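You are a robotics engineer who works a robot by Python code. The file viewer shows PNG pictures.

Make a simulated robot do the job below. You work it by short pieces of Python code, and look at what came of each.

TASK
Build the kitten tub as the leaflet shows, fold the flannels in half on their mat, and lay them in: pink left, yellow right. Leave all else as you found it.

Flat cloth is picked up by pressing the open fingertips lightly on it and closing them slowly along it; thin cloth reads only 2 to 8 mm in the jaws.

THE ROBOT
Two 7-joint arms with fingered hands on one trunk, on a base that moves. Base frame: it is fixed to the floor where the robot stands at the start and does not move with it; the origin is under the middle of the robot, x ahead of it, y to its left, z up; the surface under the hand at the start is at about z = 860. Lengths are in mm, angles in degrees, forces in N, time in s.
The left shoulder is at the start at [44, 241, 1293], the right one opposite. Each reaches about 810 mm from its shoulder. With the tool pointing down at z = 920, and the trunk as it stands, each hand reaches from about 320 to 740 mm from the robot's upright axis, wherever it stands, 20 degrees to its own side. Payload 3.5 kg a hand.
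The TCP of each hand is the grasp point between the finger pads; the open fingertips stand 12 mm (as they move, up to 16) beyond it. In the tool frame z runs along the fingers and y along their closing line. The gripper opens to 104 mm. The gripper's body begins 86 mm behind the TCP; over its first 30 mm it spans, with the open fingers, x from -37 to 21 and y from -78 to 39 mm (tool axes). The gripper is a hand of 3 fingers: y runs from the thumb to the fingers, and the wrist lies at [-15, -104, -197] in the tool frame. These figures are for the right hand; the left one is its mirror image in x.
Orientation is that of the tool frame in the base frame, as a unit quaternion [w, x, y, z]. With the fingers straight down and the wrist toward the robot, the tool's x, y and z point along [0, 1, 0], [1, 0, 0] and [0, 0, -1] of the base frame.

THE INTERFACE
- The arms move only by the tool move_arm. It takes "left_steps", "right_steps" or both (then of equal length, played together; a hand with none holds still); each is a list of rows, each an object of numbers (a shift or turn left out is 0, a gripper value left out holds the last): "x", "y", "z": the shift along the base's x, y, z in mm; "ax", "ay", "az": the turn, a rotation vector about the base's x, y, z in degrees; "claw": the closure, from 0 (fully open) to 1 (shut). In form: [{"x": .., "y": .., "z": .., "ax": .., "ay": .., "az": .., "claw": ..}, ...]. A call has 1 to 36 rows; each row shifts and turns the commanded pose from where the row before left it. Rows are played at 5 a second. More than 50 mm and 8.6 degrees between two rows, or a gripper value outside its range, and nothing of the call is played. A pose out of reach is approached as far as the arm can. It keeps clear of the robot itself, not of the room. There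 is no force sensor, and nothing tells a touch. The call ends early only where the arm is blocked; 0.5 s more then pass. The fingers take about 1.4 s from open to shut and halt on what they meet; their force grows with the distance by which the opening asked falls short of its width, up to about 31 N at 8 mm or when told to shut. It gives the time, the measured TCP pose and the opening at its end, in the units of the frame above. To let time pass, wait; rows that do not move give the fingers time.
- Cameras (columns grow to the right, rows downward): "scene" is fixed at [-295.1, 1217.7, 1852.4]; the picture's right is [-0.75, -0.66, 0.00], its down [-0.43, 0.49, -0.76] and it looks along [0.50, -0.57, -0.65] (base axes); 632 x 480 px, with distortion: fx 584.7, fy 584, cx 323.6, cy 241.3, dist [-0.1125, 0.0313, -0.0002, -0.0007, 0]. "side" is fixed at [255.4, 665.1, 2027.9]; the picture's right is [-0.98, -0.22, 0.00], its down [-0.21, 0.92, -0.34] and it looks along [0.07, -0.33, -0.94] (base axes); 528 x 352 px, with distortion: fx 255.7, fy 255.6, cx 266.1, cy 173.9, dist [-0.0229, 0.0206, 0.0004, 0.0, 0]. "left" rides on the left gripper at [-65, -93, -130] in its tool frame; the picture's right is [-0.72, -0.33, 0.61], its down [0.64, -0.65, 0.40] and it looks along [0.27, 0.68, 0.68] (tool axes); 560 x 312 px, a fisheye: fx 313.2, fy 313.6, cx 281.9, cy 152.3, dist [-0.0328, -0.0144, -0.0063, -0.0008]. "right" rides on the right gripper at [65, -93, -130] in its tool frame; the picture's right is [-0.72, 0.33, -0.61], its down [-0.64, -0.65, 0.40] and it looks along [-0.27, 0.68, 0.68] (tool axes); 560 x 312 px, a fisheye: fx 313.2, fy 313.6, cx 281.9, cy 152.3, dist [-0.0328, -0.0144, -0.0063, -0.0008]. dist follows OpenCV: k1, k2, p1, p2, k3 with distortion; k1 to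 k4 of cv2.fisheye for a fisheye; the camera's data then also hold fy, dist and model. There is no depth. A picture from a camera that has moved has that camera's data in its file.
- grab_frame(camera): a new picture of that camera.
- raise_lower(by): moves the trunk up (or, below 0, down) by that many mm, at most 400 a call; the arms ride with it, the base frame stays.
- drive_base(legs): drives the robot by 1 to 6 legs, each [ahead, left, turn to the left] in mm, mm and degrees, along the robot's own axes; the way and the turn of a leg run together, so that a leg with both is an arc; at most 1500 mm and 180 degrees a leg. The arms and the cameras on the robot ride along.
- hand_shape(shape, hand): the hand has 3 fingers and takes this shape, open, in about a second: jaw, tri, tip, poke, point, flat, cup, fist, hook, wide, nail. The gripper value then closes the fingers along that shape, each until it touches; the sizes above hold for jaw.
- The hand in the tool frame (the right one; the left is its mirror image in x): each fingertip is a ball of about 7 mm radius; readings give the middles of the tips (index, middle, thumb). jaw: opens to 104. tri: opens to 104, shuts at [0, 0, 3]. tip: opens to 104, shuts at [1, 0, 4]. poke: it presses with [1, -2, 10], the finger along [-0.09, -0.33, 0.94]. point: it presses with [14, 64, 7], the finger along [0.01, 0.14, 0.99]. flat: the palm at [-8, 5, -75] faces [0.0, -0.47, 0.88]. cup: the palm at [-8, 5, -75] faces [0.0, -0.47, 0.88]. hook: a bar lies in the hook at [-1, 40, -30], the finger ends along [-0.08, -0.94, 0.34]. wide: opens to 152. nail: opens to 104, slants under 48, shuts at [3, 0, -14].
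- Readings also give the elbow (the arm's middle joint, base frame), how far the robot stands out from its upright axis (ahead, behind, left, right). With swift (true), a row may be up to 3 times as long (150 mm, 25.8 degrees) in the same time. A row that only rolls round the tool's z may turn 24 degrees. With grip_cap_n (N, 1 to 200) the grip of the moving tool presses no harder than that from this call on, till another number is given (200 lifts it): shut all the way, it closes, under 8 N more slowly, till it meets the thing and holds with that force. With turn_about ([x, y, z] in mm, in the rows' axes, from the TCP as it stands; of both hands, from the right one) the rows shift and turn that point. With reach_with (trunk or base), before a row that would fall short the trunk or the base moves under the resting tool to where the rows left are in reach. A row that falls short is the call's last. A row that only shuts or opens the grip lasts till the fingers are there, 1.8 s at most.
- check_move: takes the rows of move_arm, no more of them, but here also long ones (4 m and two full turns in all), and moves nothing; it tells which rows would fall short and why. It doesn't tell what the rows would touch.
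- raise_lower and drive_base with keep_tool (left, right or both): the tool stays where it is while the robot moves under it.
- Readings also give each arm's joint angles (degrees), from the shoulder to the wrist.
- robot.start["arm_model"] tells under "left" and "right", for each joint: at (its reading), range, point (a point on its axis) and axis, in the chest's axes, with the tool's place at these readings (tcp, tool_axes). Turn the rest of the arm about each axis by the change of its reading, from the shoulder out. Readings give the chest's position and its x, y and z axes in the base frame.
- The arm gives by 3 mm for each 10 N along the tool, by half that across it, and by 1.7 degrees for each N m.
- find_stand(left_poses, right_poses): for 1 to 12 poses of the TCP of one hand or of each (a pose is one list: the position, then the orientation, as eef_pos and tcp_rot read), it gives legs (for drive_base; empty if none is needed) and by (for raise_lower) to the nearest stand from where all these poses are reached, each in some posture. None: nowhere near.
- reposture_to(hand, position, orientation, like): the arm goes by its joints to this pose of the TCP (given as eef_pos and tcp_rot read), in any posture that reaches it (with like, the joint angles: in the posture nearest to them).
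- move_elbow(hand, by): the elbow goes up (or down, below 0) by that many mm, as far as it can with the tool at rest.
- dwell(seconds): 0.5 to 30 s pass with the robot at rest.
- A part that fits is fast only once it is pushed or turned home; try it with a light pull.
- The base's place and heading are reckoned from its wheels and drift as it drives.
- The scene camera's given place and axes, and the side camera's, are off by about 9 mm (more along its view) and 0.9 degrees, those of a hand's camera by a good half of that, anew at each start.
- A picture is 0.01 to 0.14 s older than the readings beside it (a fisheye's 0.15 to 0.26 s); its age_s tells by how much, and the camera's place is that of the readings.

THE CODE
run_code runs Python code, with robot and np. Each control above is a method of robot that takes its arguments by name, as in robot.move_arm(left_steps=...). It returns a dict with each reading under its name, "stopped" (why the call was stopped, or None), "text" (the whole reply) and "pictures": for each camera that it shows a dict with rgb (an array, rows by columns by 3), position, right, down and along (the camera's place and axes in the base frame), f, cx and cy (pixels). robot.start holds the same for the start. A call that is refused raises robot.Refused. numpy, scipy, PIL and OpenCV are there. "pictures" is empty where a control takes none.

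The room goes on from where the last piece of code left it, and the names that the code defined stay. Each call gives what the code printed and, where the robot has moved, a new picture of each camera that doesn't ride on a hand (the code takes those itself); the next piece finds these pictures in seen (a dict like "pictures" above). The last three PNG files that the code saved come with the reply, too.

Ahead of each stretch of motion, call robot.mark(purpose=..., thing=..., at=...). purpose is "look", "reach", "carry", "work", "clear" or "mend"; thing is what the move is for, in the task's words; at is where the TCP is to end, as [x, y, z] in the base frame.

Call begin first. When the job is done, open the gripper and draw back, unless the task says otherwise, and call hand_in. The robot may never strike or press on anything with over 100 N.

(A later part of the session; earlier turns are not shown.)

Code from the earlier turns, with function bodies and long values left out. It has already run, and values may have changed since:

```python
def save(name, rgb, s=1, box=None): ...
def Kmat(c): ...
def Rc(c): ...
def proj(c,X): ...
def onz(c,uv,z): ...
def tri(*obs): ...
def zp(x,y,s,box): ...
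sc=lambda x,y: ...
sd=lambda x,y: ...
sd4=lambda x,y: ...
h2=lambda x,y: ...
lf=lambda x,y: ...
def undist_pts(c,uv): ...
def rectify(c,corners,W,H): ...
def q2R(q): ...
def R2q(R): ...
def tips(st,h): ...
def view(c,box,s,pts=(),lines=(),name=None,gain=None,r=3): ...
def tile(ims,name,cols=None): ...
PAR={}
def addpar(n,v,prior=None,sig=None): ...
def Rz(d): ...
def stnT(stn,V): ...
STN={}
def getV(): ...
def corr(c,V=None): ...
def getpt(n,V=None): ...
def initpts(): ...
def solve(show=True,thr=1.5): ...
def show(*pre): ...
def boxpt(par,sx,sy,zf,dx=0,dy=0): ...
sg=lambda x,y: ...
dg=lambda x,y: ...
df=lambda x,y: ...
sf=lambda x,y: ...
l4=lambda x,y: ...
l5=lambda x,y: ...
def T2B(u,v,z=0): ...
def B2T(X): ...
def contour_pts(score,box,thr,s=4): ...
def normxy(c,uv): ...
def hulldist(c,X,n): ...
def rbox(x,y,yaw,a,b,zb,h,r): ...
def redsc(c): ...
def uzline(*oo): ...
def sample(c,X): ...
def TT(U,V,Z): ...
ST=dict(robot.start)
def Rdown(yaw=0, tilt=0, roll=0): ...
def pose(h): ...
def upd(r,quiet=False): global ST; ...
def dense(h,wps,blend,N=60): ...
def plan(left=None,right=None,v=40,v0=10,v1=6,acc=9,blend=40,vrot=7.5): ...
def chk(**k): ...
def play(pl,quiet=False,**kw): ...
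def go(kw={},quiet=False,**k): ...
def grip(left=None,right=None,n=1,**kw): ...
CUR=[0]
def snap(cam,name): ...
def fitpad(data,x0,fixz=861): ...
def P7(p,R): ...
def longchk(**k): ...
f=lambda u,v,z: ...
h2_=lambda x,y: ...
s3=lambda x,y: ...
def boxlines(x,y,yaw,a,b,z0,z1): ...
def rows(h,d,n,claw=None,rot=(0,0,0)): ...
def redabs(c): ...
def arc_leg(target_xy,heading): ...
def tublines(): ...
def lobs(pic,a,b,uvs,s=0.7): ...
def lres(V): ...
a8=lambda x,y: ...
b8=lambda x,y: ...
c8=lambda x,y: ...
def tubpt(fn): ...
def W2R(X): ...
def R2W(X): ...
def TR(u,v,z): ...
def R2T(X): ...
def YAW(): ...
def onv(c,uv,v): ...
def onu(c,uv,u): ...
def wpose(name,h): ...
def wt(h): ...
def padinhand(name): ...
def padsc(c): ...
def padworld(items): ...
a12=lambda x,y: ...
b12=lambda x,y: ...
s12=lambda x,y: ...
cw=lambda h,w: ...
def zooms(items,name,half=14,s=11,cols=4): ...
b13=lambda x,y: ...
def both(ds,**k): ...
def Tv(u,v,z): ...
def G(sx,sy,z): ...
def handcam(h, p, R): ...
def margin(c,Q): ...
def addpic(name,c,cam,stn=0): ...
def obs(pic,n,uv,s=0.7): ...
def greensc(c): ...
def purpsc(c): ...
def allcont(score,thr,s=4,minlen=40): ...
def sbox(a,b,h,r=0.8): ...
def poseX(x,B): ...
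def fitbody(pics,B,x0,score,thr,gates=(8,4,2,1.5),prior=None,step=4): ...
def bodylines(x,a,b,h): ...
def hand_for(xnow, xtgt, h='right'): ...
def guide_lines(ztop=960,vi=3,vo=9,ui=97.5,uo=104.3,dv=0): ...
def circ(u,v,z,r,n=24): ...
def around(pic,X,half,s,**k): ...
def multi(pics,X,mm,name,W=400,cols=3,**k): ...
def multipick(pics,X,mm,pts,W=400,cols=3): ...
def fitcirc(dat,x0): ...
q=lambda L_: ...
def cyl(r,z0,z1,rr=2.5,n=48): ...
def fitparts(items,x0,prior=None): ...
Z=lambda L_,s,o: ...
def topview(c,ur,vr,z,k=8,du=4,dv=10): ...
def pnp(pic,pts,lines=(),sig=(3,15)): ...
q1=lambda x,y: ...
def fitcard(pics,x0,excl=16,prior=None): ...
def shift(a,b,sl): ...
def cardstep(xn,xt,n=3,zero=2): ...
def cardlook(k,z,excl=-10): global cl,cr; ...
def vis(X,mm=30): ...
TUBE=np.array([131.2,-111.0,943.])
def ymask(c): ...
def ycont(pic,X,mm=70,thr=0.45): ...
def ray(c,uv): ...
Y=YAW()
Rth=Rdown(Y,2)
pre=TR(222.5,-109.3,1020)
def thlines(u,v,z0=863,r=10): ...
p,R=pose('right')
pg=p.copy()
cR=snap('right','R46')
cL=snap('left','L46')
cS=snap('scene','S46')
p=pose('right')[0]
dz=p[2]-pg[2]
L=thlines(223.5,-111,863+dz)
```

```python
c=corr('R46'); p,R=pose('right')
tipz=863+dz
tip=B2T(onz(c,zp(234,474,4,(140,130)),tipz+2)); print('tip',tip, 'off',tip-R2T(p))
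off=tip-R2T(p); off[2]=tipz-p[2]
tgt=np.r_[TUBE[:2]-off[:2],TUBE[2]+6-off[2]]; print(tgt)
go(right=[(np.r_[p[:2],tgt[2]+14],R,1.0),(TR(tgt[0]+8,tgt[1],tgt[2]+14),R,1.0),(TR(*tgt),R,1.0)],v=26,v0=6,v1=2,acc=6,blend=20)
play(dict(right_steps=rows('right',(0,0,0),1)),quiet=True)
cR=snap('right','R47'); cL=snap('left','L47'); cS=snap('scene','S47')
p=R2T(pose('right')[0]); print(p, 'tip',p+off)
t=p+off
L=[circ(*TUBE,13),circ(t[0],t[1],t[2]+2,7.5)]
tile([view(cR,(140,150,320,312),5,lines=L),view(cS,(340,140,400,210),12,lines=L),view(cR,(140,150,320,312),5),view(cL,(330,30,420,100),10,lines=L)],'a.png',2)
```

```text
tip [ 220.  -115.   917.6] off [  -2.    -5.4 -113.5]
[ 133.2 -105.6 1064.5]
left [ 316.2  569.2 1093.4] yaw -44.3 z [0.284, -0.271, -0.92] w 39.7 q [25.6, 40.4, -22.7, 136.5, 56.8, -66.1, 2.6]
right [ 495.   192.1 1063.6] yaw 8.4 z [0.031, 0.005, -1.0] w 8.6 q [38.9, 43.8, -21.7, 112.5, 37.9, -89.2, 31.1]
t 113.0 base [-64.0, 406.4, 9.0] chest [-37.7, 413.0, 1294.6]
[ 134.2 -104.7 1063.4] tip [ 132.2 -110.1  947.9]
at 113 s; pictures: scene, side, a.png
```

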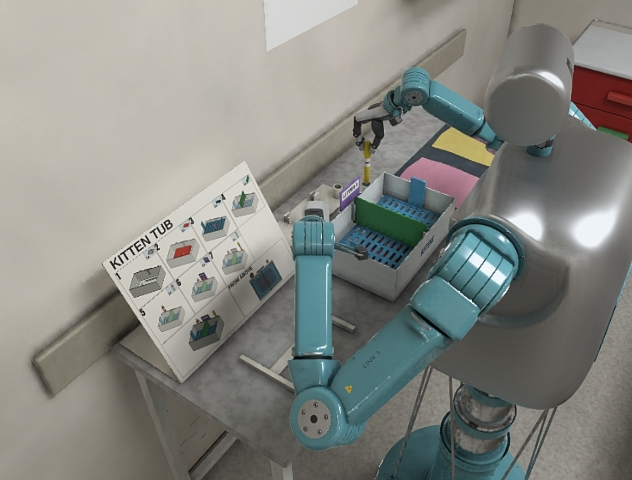

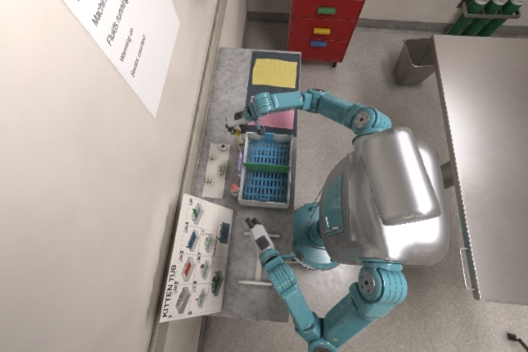

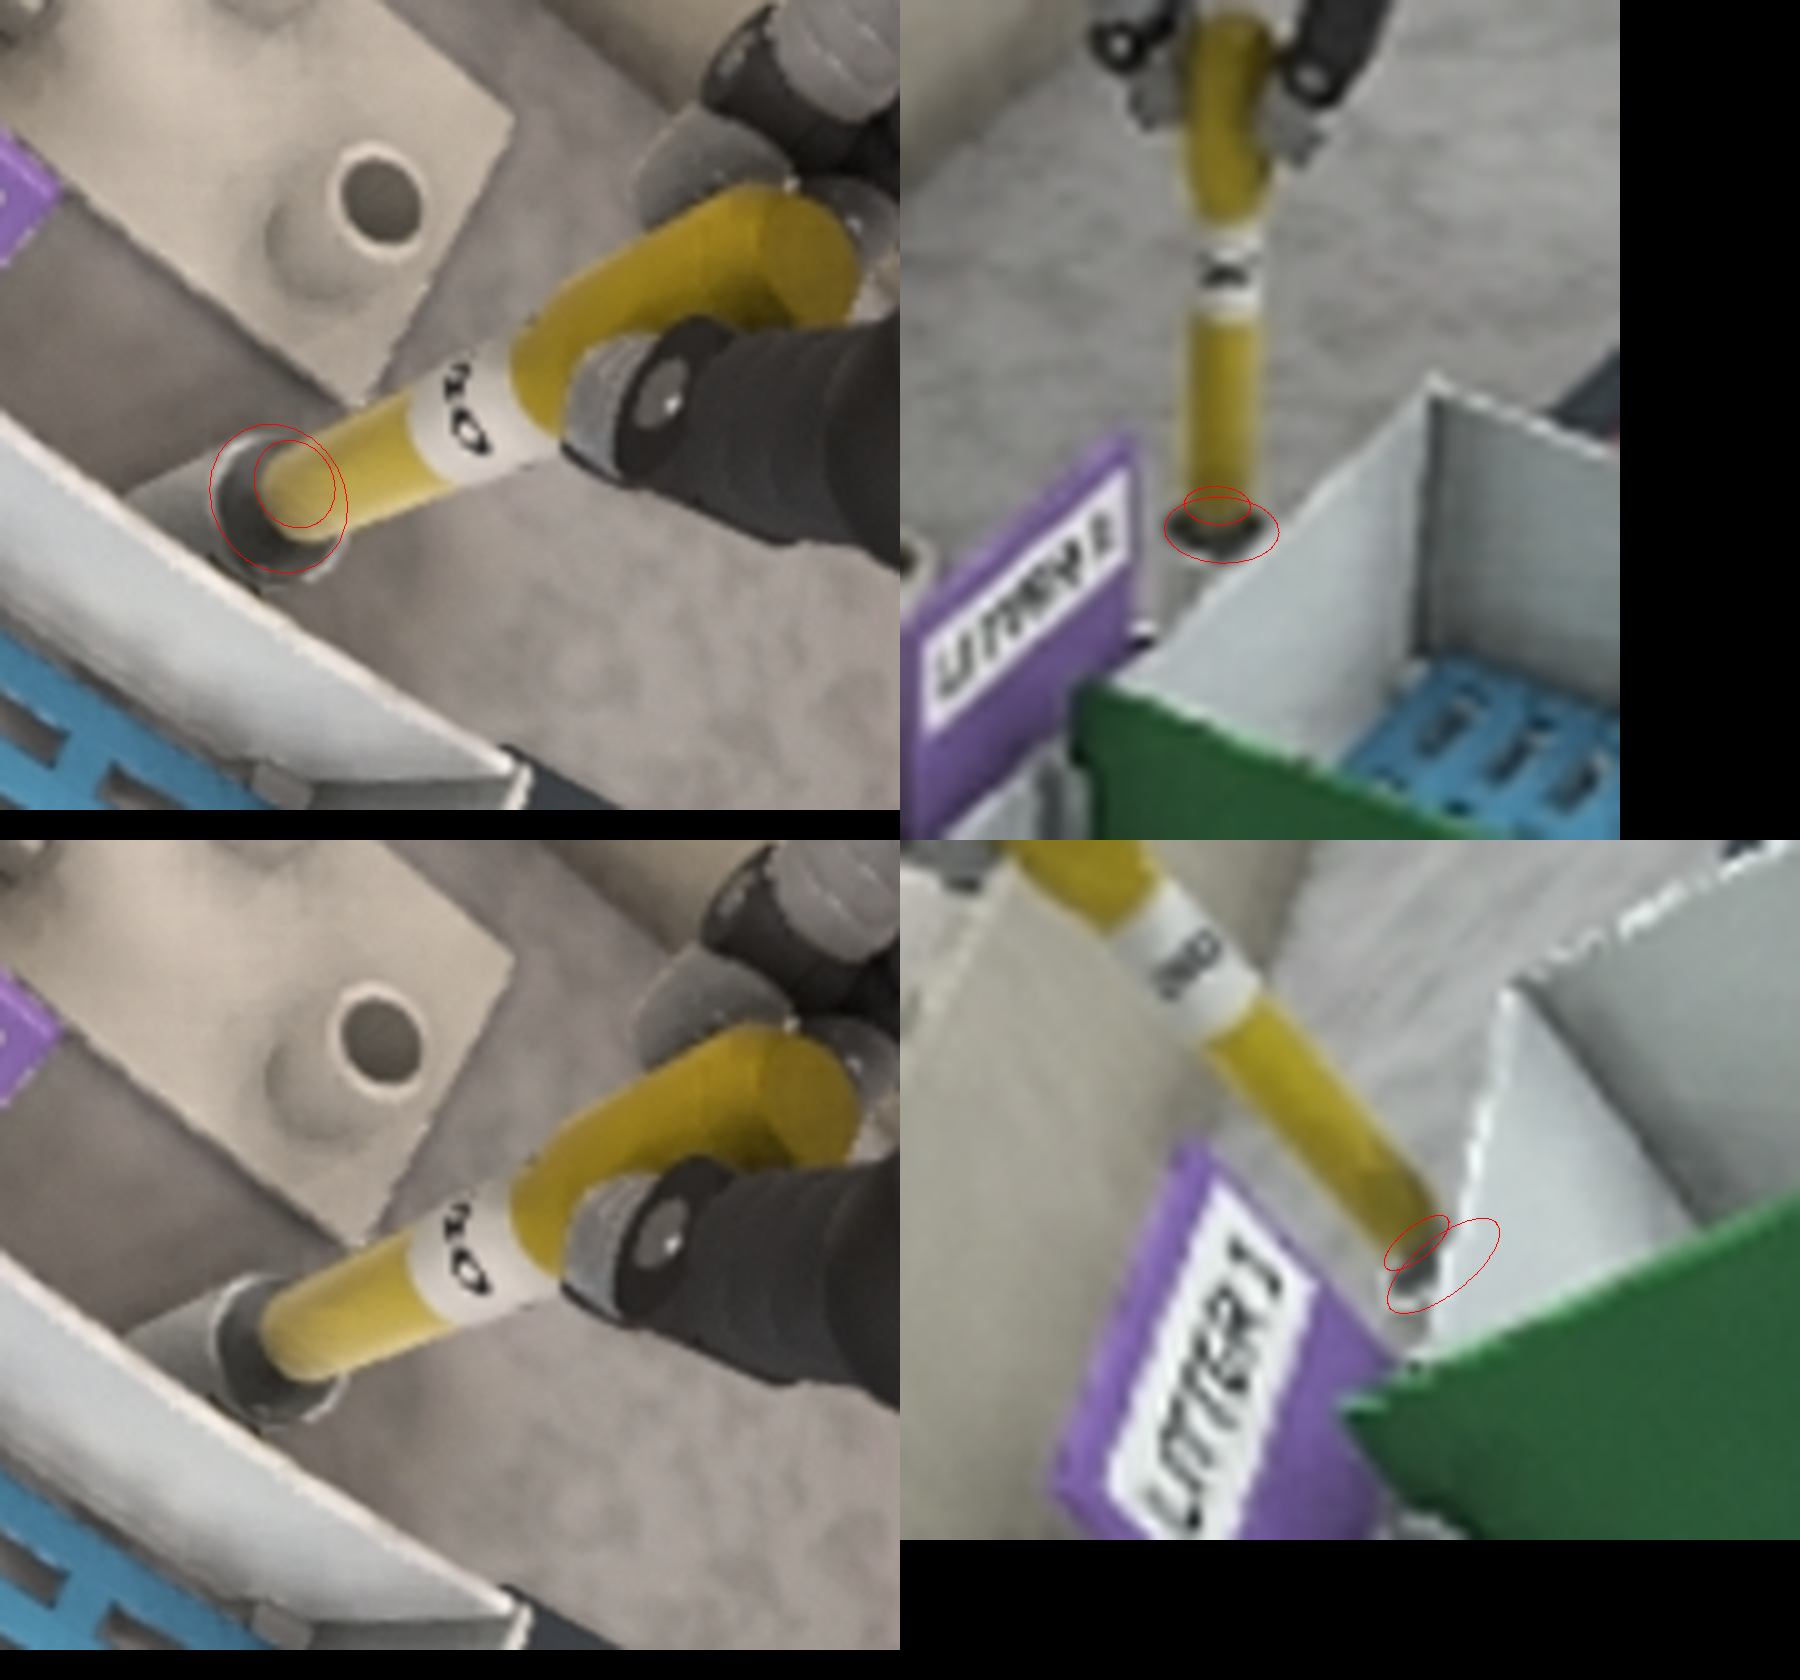

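```python
p0=pose('right')[0]
play(dict(right_steps=rows('right',Tv(-1.2,-0.5,-10),2)+rows('right',Tv(-0.5,-1.5,-32),4)+rows('right',(0,0,0),1)))
print(pose('right')[0], 'aim', p0[2]-42)
cR=snap('right','R48')
view(cR,(100,100,380,312),3,name='a.png');
```

```text
left [ 316.2  569.1 1093.4] yaw -44.3 z [0.284, -0.271, -0.92] w 39.7 q [25.6, 40.4, -22.7, 136.5, 56.8, -66.1, 2.6]
right [ 492.7  189.7 1020.9] yaw 8.4 z [0.031, 0.005, -1.0] w 9.8 q [33.0, 43.8, -22.3, 111.4, 34.7, -82.9, 31.2]
t 115.0 base [-64.0, 406.4, 9.0] chest [-37.8, 412.9, 1294.6]
[ 492.7  189.7 1020.9] aim 1021.4000000000001
at 115 s; pictures: scene, side, a.png
```

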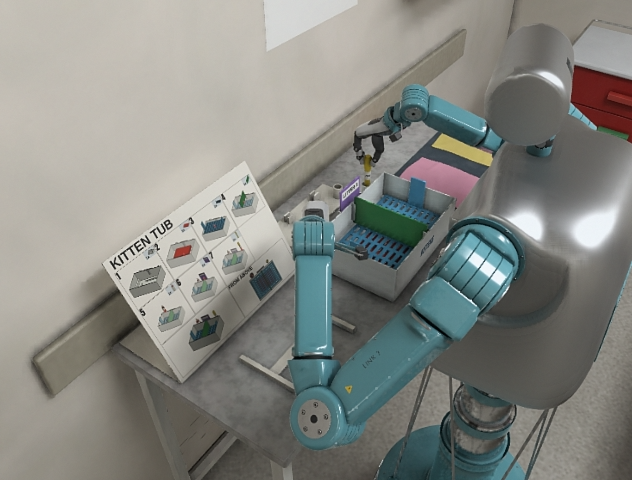

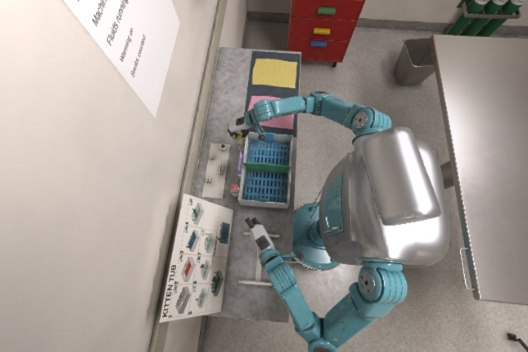

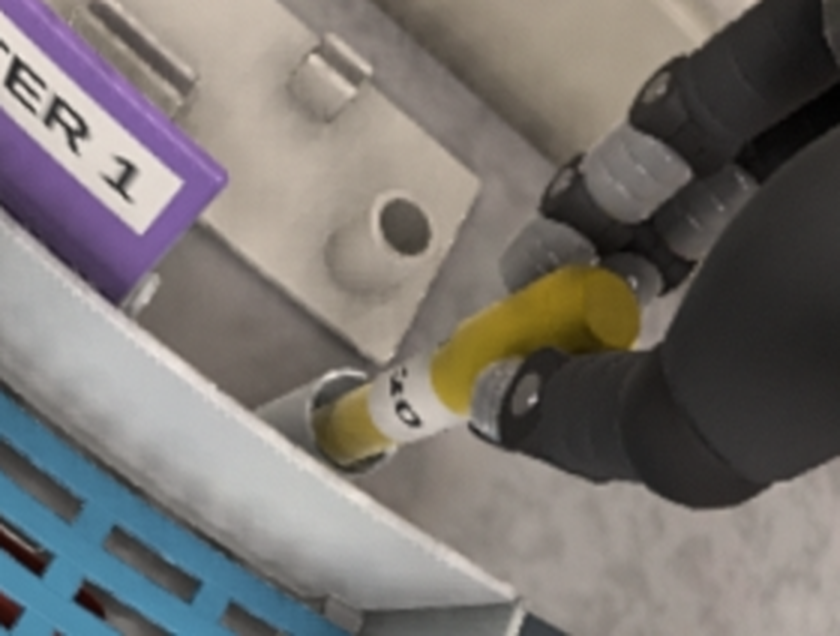

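```python
aim=1021.2
for i in range(3):
    play(dict(right_steps=rows('right',Tv(0.4,-0.5,-10),2)),quiet=True); aim-=10
    z=pose('right')[0][2]; print(round(z,1),aim,ST['right_gripper_width'] if 'right_gripper_width' in ST else '')
    if z-aim>1.8: break
cR=snap('right','R49')
tile([view(corr('R48'),(100,100,380,312),3),view(cR,(100,100,380,312),3)],'a.png',2);
```

```text
1011.2 1011.2 
1006.4 1001.2
at 116 s; pictures: scene, side, a.png
```

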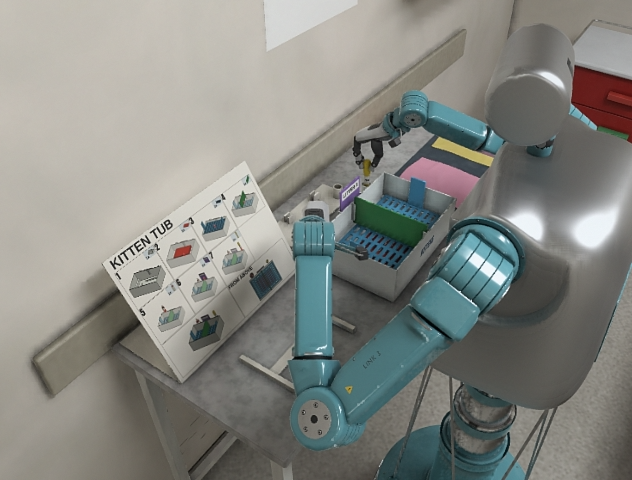

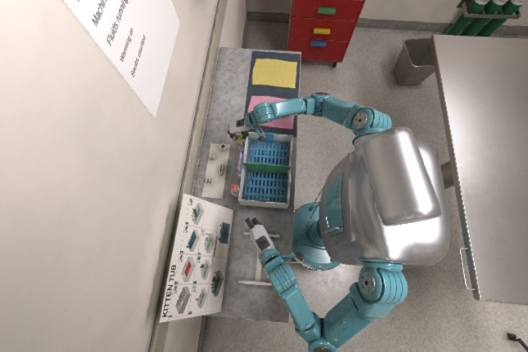

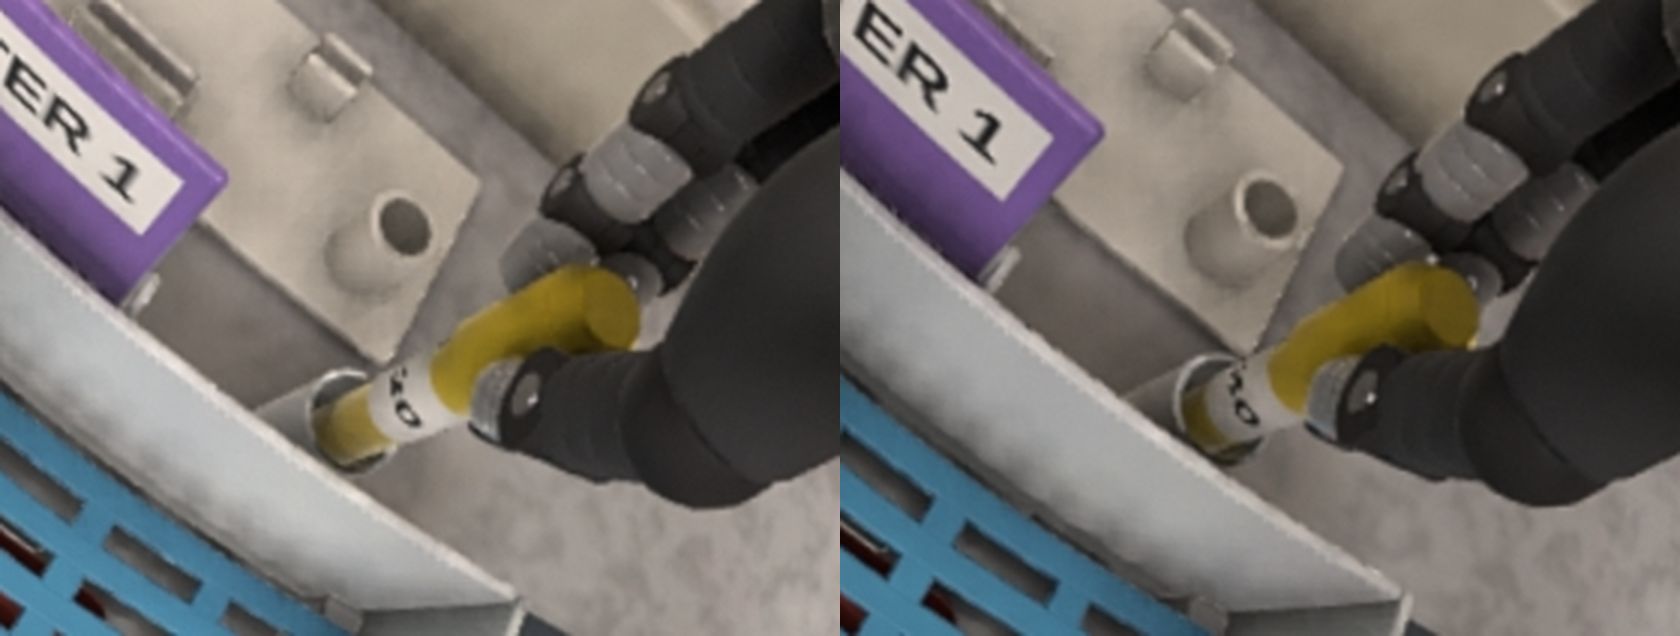

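```python
cS=snap('scene','S49'); cD=snap('side','D49')
for nm,uv,z in [('cab bottom right',(338,63),0),('cab bottom left',(291,55),0),('bin base',(405,83),0),('bin base2',(394,72),0),('table NR',(301,52),860),('steel near',(433,37),900)]:
    print(nm,B2T(onz(cD,uv,z)).round())
print({k:v for k,v in ST.items() if k not in('pictures','arm_model','text')})
print(vis(T2B(0,-345,862))); print(vis(T2B(0,-597,862)))
tile([view(cD,(200,0,460,200),4),view(corr('S0'),(380,100,540,230),6)],'a.png',2)
```

```text
cab bottom right [ -594. -1510.     0.]
cab bottom left [ -124. -1574.     0.]
bin base [-1235. -1321.     0.]
bin base2 [-1140. -1444.    -0.]
table NR [-143. -762.  860.]
steel near [-894. -892.  900.]
{'stopped': None, 'clock': 116.4, 'left_eef_pos': [315.4, 569.4, 1093.7], 'left_tcp_rot': [0.184, 0.903, 0.381, 0.08], 'left_width': 39.7, 'left_shape': 'jaw', 'left_fingertips': [[-5.9, 26.1, 3.2], [10.4, 26.9, 4.1], [-0.3, -26.8, 3.0]], 'left_joint angles': [25.6, 40.4, -22.7, 136.5, 56.8, -66.1, 2.6], 'left_elbow': [24.8, 853.8, 1083.9], 'right_eef_pos': [492.9, 190.5, 1006.4], 'right_tcp_rot': [0.012, 0.652, 0.758, 0.014], 'right_width': 9.3, 'right_shape': 'wide', 'right_fingertips': [[6.3, 11.5, 5.2], [-11.0, 11.2, 3.8], [-2.4, -16.5, 2.4]], 'right_joint angles': [31.2, 43.5, -22.7, 110.1, 33.3, -79.9, 30.9], 'right_elbow': [178.8, 0.2, 1104.4], 'trunk travel left (down, up)': [-388.0, 366.0], 'robot x, y, heading': [-64.0, 406.4, 9.0], 'stands out': [566.0, 240.0, 501.0, 517.0], 'chest position': [-39.5, 412.4, 1294.5], 'chest axes': [[0.9856, 0.1551, -0.0669], [-0.1555, 0.9878, -0.0004], [0.066, 0.0108, 0.9978]], "right joints allow a turn about the tool's z of": [60.0, -180.0], "left joints allow a turn about the tool's z of": [210.0, -20.0]}
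[('S0', 1777), ('D0', 1388), ('S1', 1777), ('D1', 1388), ('S2', 1777), ('R3', 303), ('S3', 1777), ('D3', 1388), ('S4', 1777), ('D4', 1388), ('S5', 1777), ('S6', 1777), ('S8', 1777), ('D8', 1388), ('D9', 1388), ('D12', 1388), ('S12', 1777), ('S13', 1777), ('S15', 1777), ('L16', 680), ('S16', 1777), ('L17', 667), ('L18', 645), ('L19', 782), ('S19', 1777), ('D19', 1388), ('L20', 783), ('L21', 783), ('L22', 783), ('L23', 783), ('L24', 783), ('L25', 783), ('L27', 783), ('L28', 783), ('L29', 783), ('L32', 783), ('L33', 783), ('L34', 783), ('L35', 783), ('L36', 783), ('L37', 784), ('L38', 783), ('L39', 783), ('L40', 783), ('L41', 783), ('L42', 783), ('L43', 784), ('L44', 783), ('L45', 783), ('L46', 783), ('S46', 1777), ('L47', 783), ('S47', 1777), ('S49', 1777), ('D49', 1388)]
[('S0', 1979), ('D0', 1539), ('S1', 1979), ('D1', 1539), ('S2', 1979), ('R3', 367), ('S3', 1979), ('D3', 1539), ('S4', 1979), ('D4', 1539), ('S5', 1979), ('S6', 1979), ('S8', 1979), ('D8', 1539), ('D9', 1539), ('D12', 1539), ('S12', 1979), ('S13', 1979), ('S15', 1979), ('L16', 909), ('S16', 1979), ('L17', 899), ('L18', 884), ('S19', 1979), ('D19', 1539), ('S46', 1979), ('S47', 1979), ('S49', 1979), ('D49', 1539)]
at 116 s; pictures: none, as the robot has not moved
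```

```python
tile([view(cD,(200,0,460,200),3.5),view(corr('S0'),(380,100,540,230),5.5),view(corr('R3'),(0,0,560,312),1.6),view(corr('D0'),(235,40,315,140),7)],'b.png',2)
```

```text
at 116 s; pictures: b.png
```

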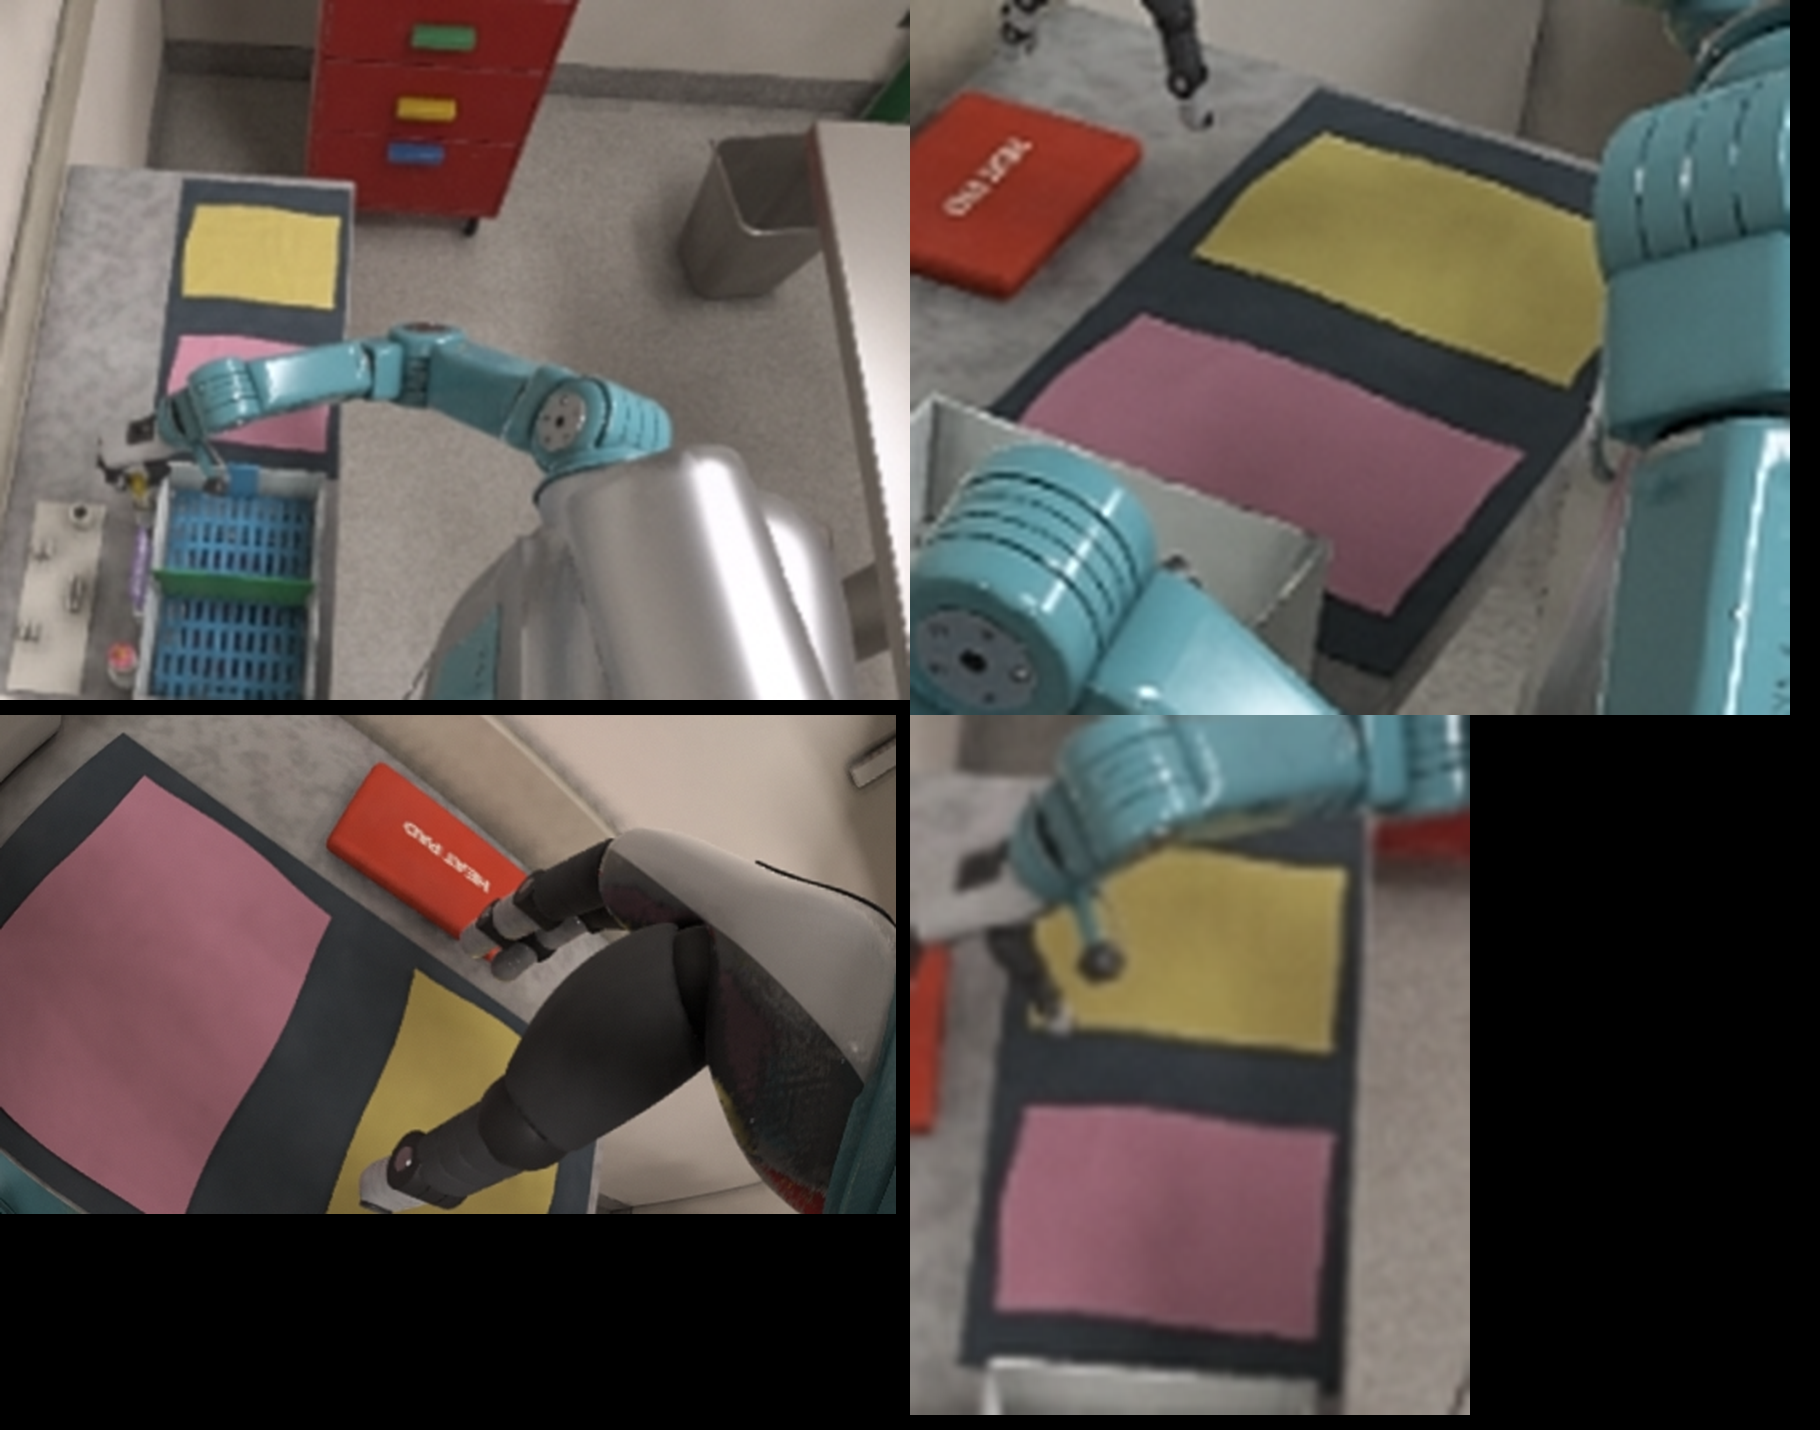

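```python
Y=YAW()
rb=R2T(np.r_[ST['robot x, y, heading'][:2],0]); print(rb)
def test(u0,v0,tl=25):
    S=lambda u,v,z:TR(u-u0+rb[0],v-v0+rb[1],z)
    for vc in(-597,-345):
        def seq(h):
            sg=1 if h=='left' else -1; yw=Y-sg*25; v=vc+sg*65
            return [(S(88,v,960),Rdown(yw,0)),(S(88,v,874),Rdown(yw,0)),(S(0,v,975),Rdown(yw,tl/2)),(S(-85,v,880),Rdown(yw,tl)),(S(-110,v,940),Rdown(yw,tl))]
        print('fold',vc); longchk(left=seq('left'),right=seq('right'))
    print('lay'); longchk(left=[(S(0,-345,1000),Rdown(Y-80,0)),(S(0,-345,874),Rdown(Y-80,0)),(S(0,-345,1120),Rdown(Y-70,0)),(S(0,110,1120),Rdown(Y+10,0)),(S(0,110,908),Rdown(Y+10,0)),(S(0,50,908),Rdown(Y+10,0)),(S(0,50,1050),Rdown(Y+10,0)),(S(0,-597,1000),Rdown(Y-80,0)),(S(0,-597,874),Rdown(Y-80,0)),(S(0,-597,1120),Rdown(Y-80,0)),(S(0,-80,1120),Rdown(Y+10,0)),(S(0,-80,908),Rdown(Y+10,0))],
                         right=[(S(-50,-800,1050),Rdown(Y+10,10))]*12)
for u0,v0 in[(-470,-470),(-440,-470)]:
    print('=====',u0,v0); test(u0,v0)
```

```text
[-385.7  191.8    0. ]
===== -470 -470
fold -597
every row is in reach
left fingertips at the last pose, as now bent (base frame): [[325.0, 386.0, 948.0], [330.0, 402.0, 948.0], [280.0, 405.0, 926.0]]
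right fingertips at the last pose, as now bent (base frame): [[328.0, 281.0, 936.0], [337.0, 266.0, 937.0], [312.0, 260.0, 926.0]]
fold -345
every row is in reach
left fingertips at the last pose, as now bent (base frame): [[286.0, 635.0, 948.0], [292.0, 651.0, 948.0], [241.0, 654.0, 926.0]]
right fingertips at the last pose, as now bent (base frame): [[290.0, 530.0, 936.0], [299.0, 516.0, 937.0], [273.0, 509.0, 926.0]]
lay
every row is in reach
left fingertips at the last pose, as now bent (base frame): [[369.0, 865.0, 904.0], [364.0, 881.0, 904.0], [317.0, 853.0, 906.0]]
right fingertips at the last pose, as now bent (base frame): [[411.0, 151.0, 1043.0], [416.0, 135.0, 1044.0], [388.0, 135.0, 1040.0]]
===== -440 -470
fold -597
left hand would fall short: row 5 (row 5: the arm would meet the robot's body; short by 34.0 mm and 0.0 degrees; the last pose is in reach with the trunk moved by 50.0 mm; with reach_with the robot looks for a place from which the rows are in reach)
left fingertips at the last pose, as now bent (base frame): [[295.0, 381.0, 948.0], [301.0, 397.0, 948.0], [250.0, 400.0, 926.0]]
right fingertips at the last pose, as now bent (base frame): [[299.0, 276.0, 936.0], [308.0, 262.0, 937.0], [282.0, 256.0, 926.0]]
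fold -345
right hand would fall short: row 5 (row 5: the arm would meet the robot's body; short by 34.0 mm and 0.0 degrees; the last pose is in reach with the trunk moved by 50.0 mm; with reach_with the robot looks for a place from which the rows are in reach)
left fingertips at the last pose, as now bent (base frame): [[257.0, 630.0, 948.0], [262.0, 646.0, 948.0], [212.0, 650.0, 926.0]]
right fingertips at the last pose, as now bent (base frame): [[260.0, 525.0, 936.0], [269.0, 511.0, 937.0], [244.0, 505.0, 926.0]]
lay
every row is in reach
left fingertips at the last pose, as now bent (base frame): [[339.0, 860.0, 904.0], [335.0, 876.0, 904.0], [287.0, 849.0, 906.0]]
right fingertips at the last pose, as now bent (base frame): [[381.0, 147.0, 1043.0], [386.0, 131.0, 1044.0], [358.0, 131.0, 1040.0]]
at 116 s; pictures: scene, side
```

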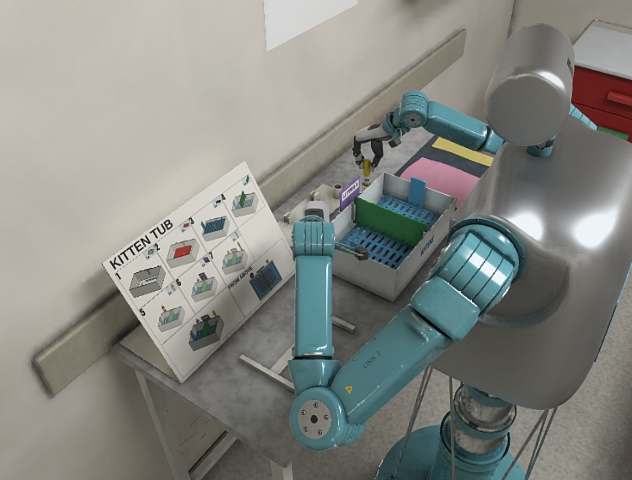

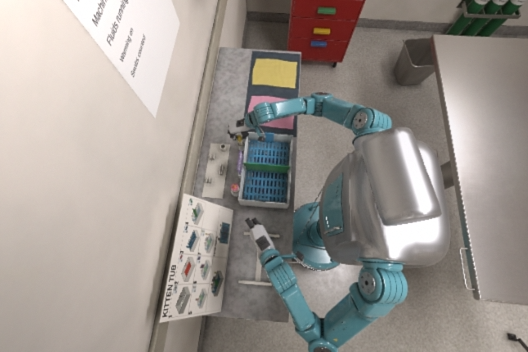

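```python
p,R=pose('right')
robot.mark(purpose="clear",thing="thermometer",at=(p+[0,0,65]).tolist())
play(dict(right_steps=rows('right',(0,0,5.0),1)+[dict(claw=cw('right',32))]),grip_cap_n=200,quiet=True)
p,R=pose('right')
go(right=[(p+[0,0,62],R,cw('right',32))],v=30)
print(ST['right_fingertips'])
cR=snap('right','R50'); cL=snap('left','L50'); cS=snap('scene','S50')
tile([view(cR,(0,0,560,312),1.7),view(cL,(250,0,560,200),3),view(cS,(280,130,480,310),4)],'a.png',2)
```

```text
left [ 316.2  569.2 1093.4] yaw -44.3 z [0.283, -0.272, -0.92] w 39.7 q [25.6, 40.4, -22.7, 136.5, 56.8, -66.1, 2.6]
right [ 493.3  188.8 1068.3] yaw 8.4 z [0.031, 0.005, -1.0] w 31.6 q [39.1, 44.2, -21.0, 112.9, 38.6, -89.8, 30.9]
t 119.3 base [-64.0, 406.4, 9.0] chest [-39.0, 411.5, 1293.6]
[[5.6, 22.9, 4.3], [-12.8, 24.1, 3.3], [0.1, -24.6, 3.5]]
at 119 s; pictures: scene, side, a.png
```

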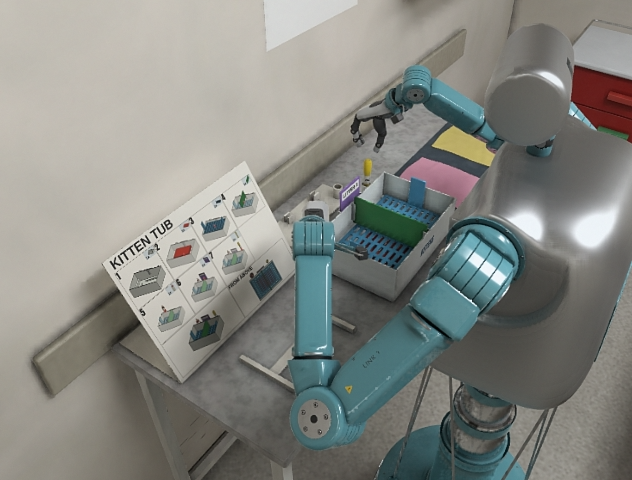

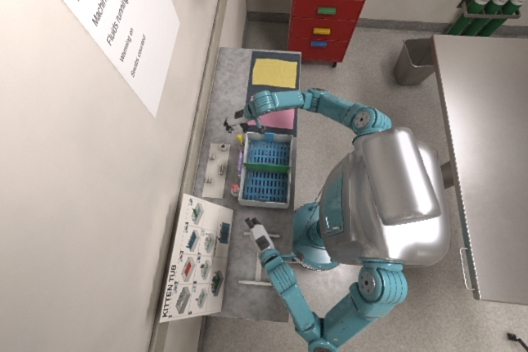

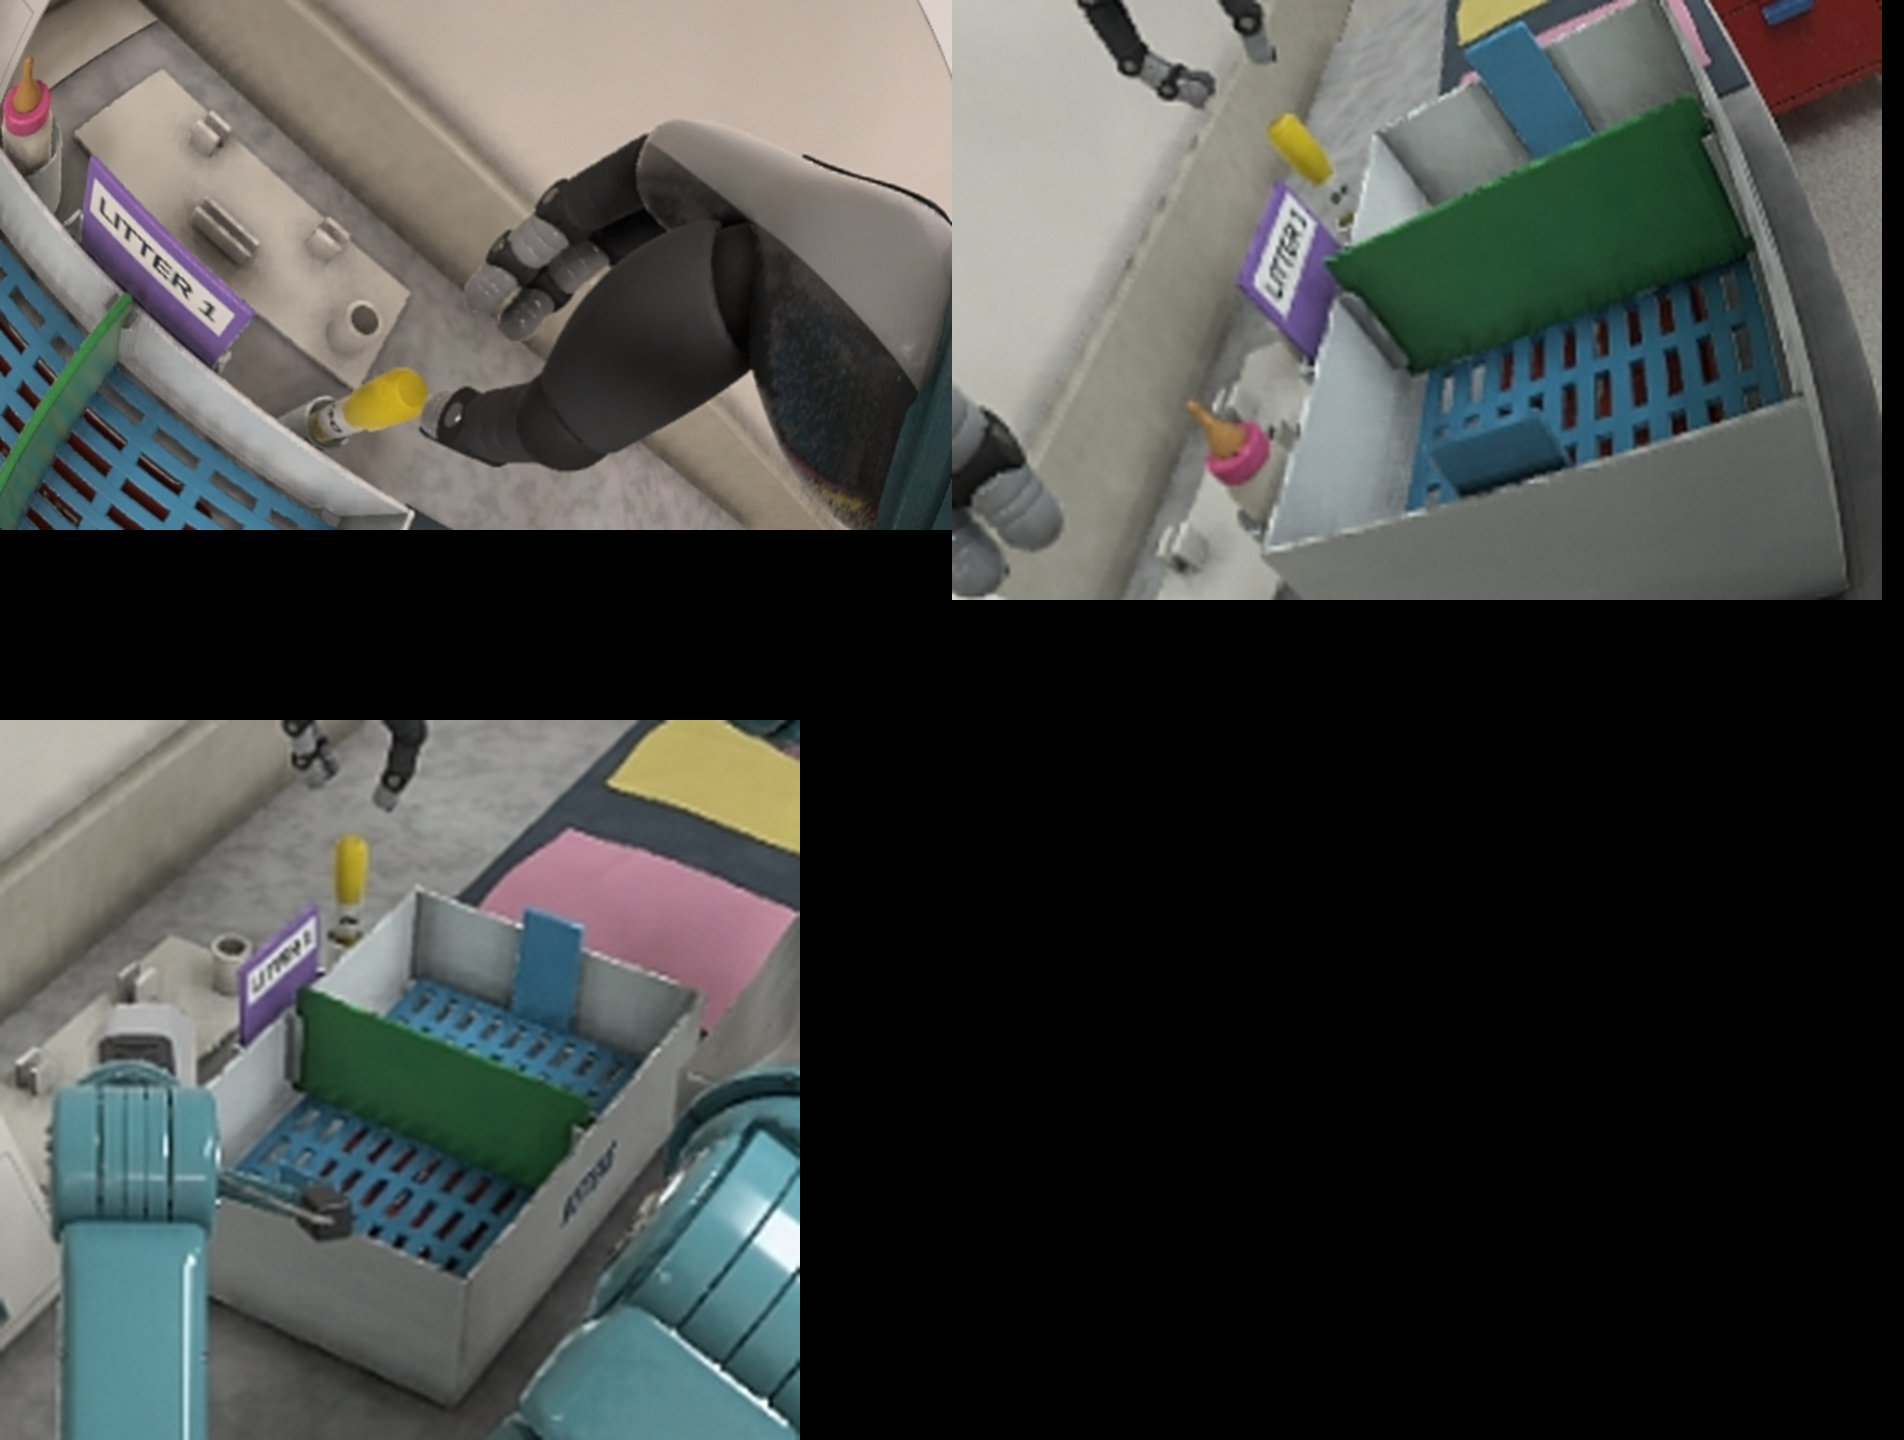

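```python
tgt=TR(-470,-470,0)
robot.mark(purpose="reach",thing="flannels",at=TR(48,-773,1068).tolist())
leg=arc_leg(tgt[:2],Y); print(leg)
r=robot.drive_base(legs=[leg]); upd(r); print(r['stopped'])
CUR[0]=2; STN[2]=np.r_[ST['robot x, y, heading'][:2],0]; addpar('stn2',[0,0,0],sig=[12,12,1.5])
cR=snap('right','R51'); cL=snap('left','L51'); cS=snap('scene','S51'); cD=snap('side','D51')
tile([view(cR,(0,0,560,312),1.7),view(cL,(0,0,560,312),1.7)],'a.png',1)
```

```text
[-85.88543785843171, -661.6317448617118, -0.2819975223106379]
left [ 328.6 -100.2 1093.6] yaw -44.6 z [0.28, -0.274, -0.92] w 39.7 q [25.7, 40.4, -22.7, 136.5, 56.8, -66.1, 2.6]
right [ 504.7 -479.8 1069.9] yaw 8.3 z [0.031, 0.005, -1.0] w 31.6 q [39.0, 44.2, -21.0, 112.9, 38.6, -89.8, 30.9]
t 123.0 base [-53.6, -255.2, 9.0] chest [-27.3, -254.9, 1294.7]
None
at 123 s; pictures: scene, side, a.png
```

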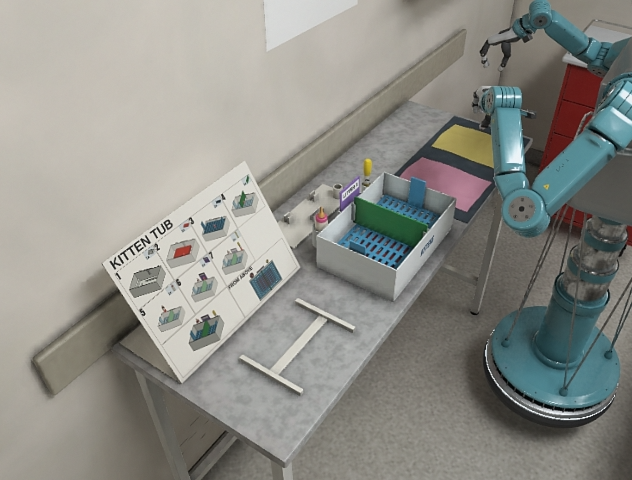

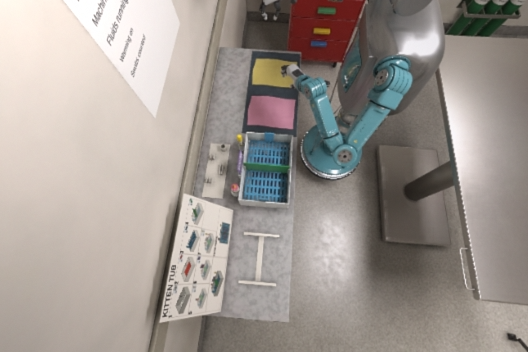

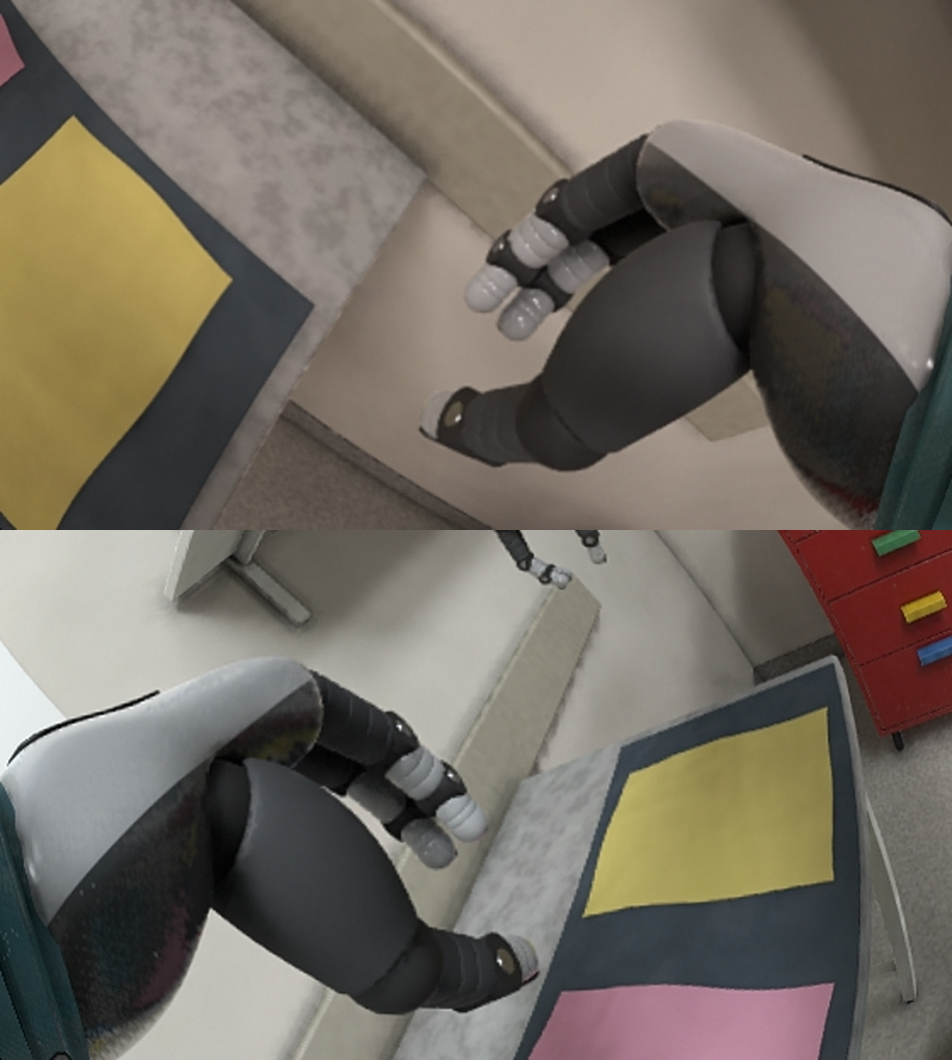

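```python
print([k for k in PAR if not k.startswith('n_')])
for k in PAR:
    if k.startswith(('pink','yel','mat')): print(k, B2T(PAR[k]['v']).round(1) if len(PAR[k]['v'])==3 else PAR[k])
```

```text
['cam_scene', 'cam_side', 'cam_left', 'cam_right', 'z0', 'tub', 'grid', 'p_botTip', 'p_crdTL', 'p_crdTR', 'p_grnTL', 'p_grnTR', 'p_leafBL', 'p_leafBR', 'p_leafTL', 'p_leafTR', 'p_matFL', 'p_matFR', 'p_matNL', 'p_pinkFL', 'p_pinkFR', 'p_pinkNL', 'p_pinkNR', 'p_tabL_F', 'p_tabL_N', 'p_tabR_F', 'p_tabR_N', 'p_tableNL', 'p_thTop', 'p_trayFL', 'p_trayFR', 'p_trayNL', 'p_trayNR', 'p_yelFL', 'p_yelFR', 'p_yelNL', 'p_yelNR', 'zmat', 'ztray', 'stn1', 'ridge', 'ledge', 'p_grnBL', 'p_grnBR', 'p_crdBL', 'stn2']
at 123 s; pictures: none, as the robot has not moved
```

```python
for k in PAR:
    if k.startswith(('p_pink','p_yel','p_mat')): print(k, B2T(PAR[k]['v']).round(1), PAR[k].get('sd').round(1))
show('zmat','z0','stn')
items=[('R51',n) for n in('yelFL','yelFR','pinkFR','matFR')]+[('L51',n) for n in('yelFL','yelFR','yelNL','yelNR','pinkFR','pinkNR','matFR')]+[('S51',n) for n in('yelFL','yelFR','pinkFR','pinkNR','matFR')]+[('D51',n) for n in('yelFL','yelFR','yelNL','pinkFL','pinkFR','pinkNL','pinkNR','matFR')]
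pk=zooms(items,'a.png',half=14,s=9,cols=6)
```

```text
p_matFL [ 145.  -210.3  859.7] [1.2 1.3 1.6]
p_matFR [ 144.2 -754.1  859.8] [3.9 5.8 1.7]
p_matNL [-134.4 -211.   859.8] [1.1 1.2 1.6]
p_pinkFL [ 121.  -257.3  863. ] [1.1 1.1 1.7]
p_pinkFR [ 116.  -438.1  861.8] [1.2 1.  1.7]
p_pinkNL [-114.8 -252.4  862.8] [1.1 1.2 1.7]
p_pinkNR [-120.8 -431.6  862.8] [2.3 3.6 2. ]
p_yelFL [ 121.3 -513.   862.9] [1.8 1.4 1.8]
p_yelFR [ 115.9 -696.4  862.8] [3.9 5.8 2. ]
p_yelNL [-116.7 -506.4  862.9] [2.4 3.8 2. ]
p_yelNR [-121.5 -687.9  862.8] [4.4 6.  2. ]
z0 [860.02] +- [1.]
zmat [859.8] +- [1.4]
stn1 [-1.17 -3.25 -0.51] +- [0.8 1.2 0.1]
stn2 [0. 0. 0.] +- [0. 0. 0.]
at 123 s; pictures: a.png
```

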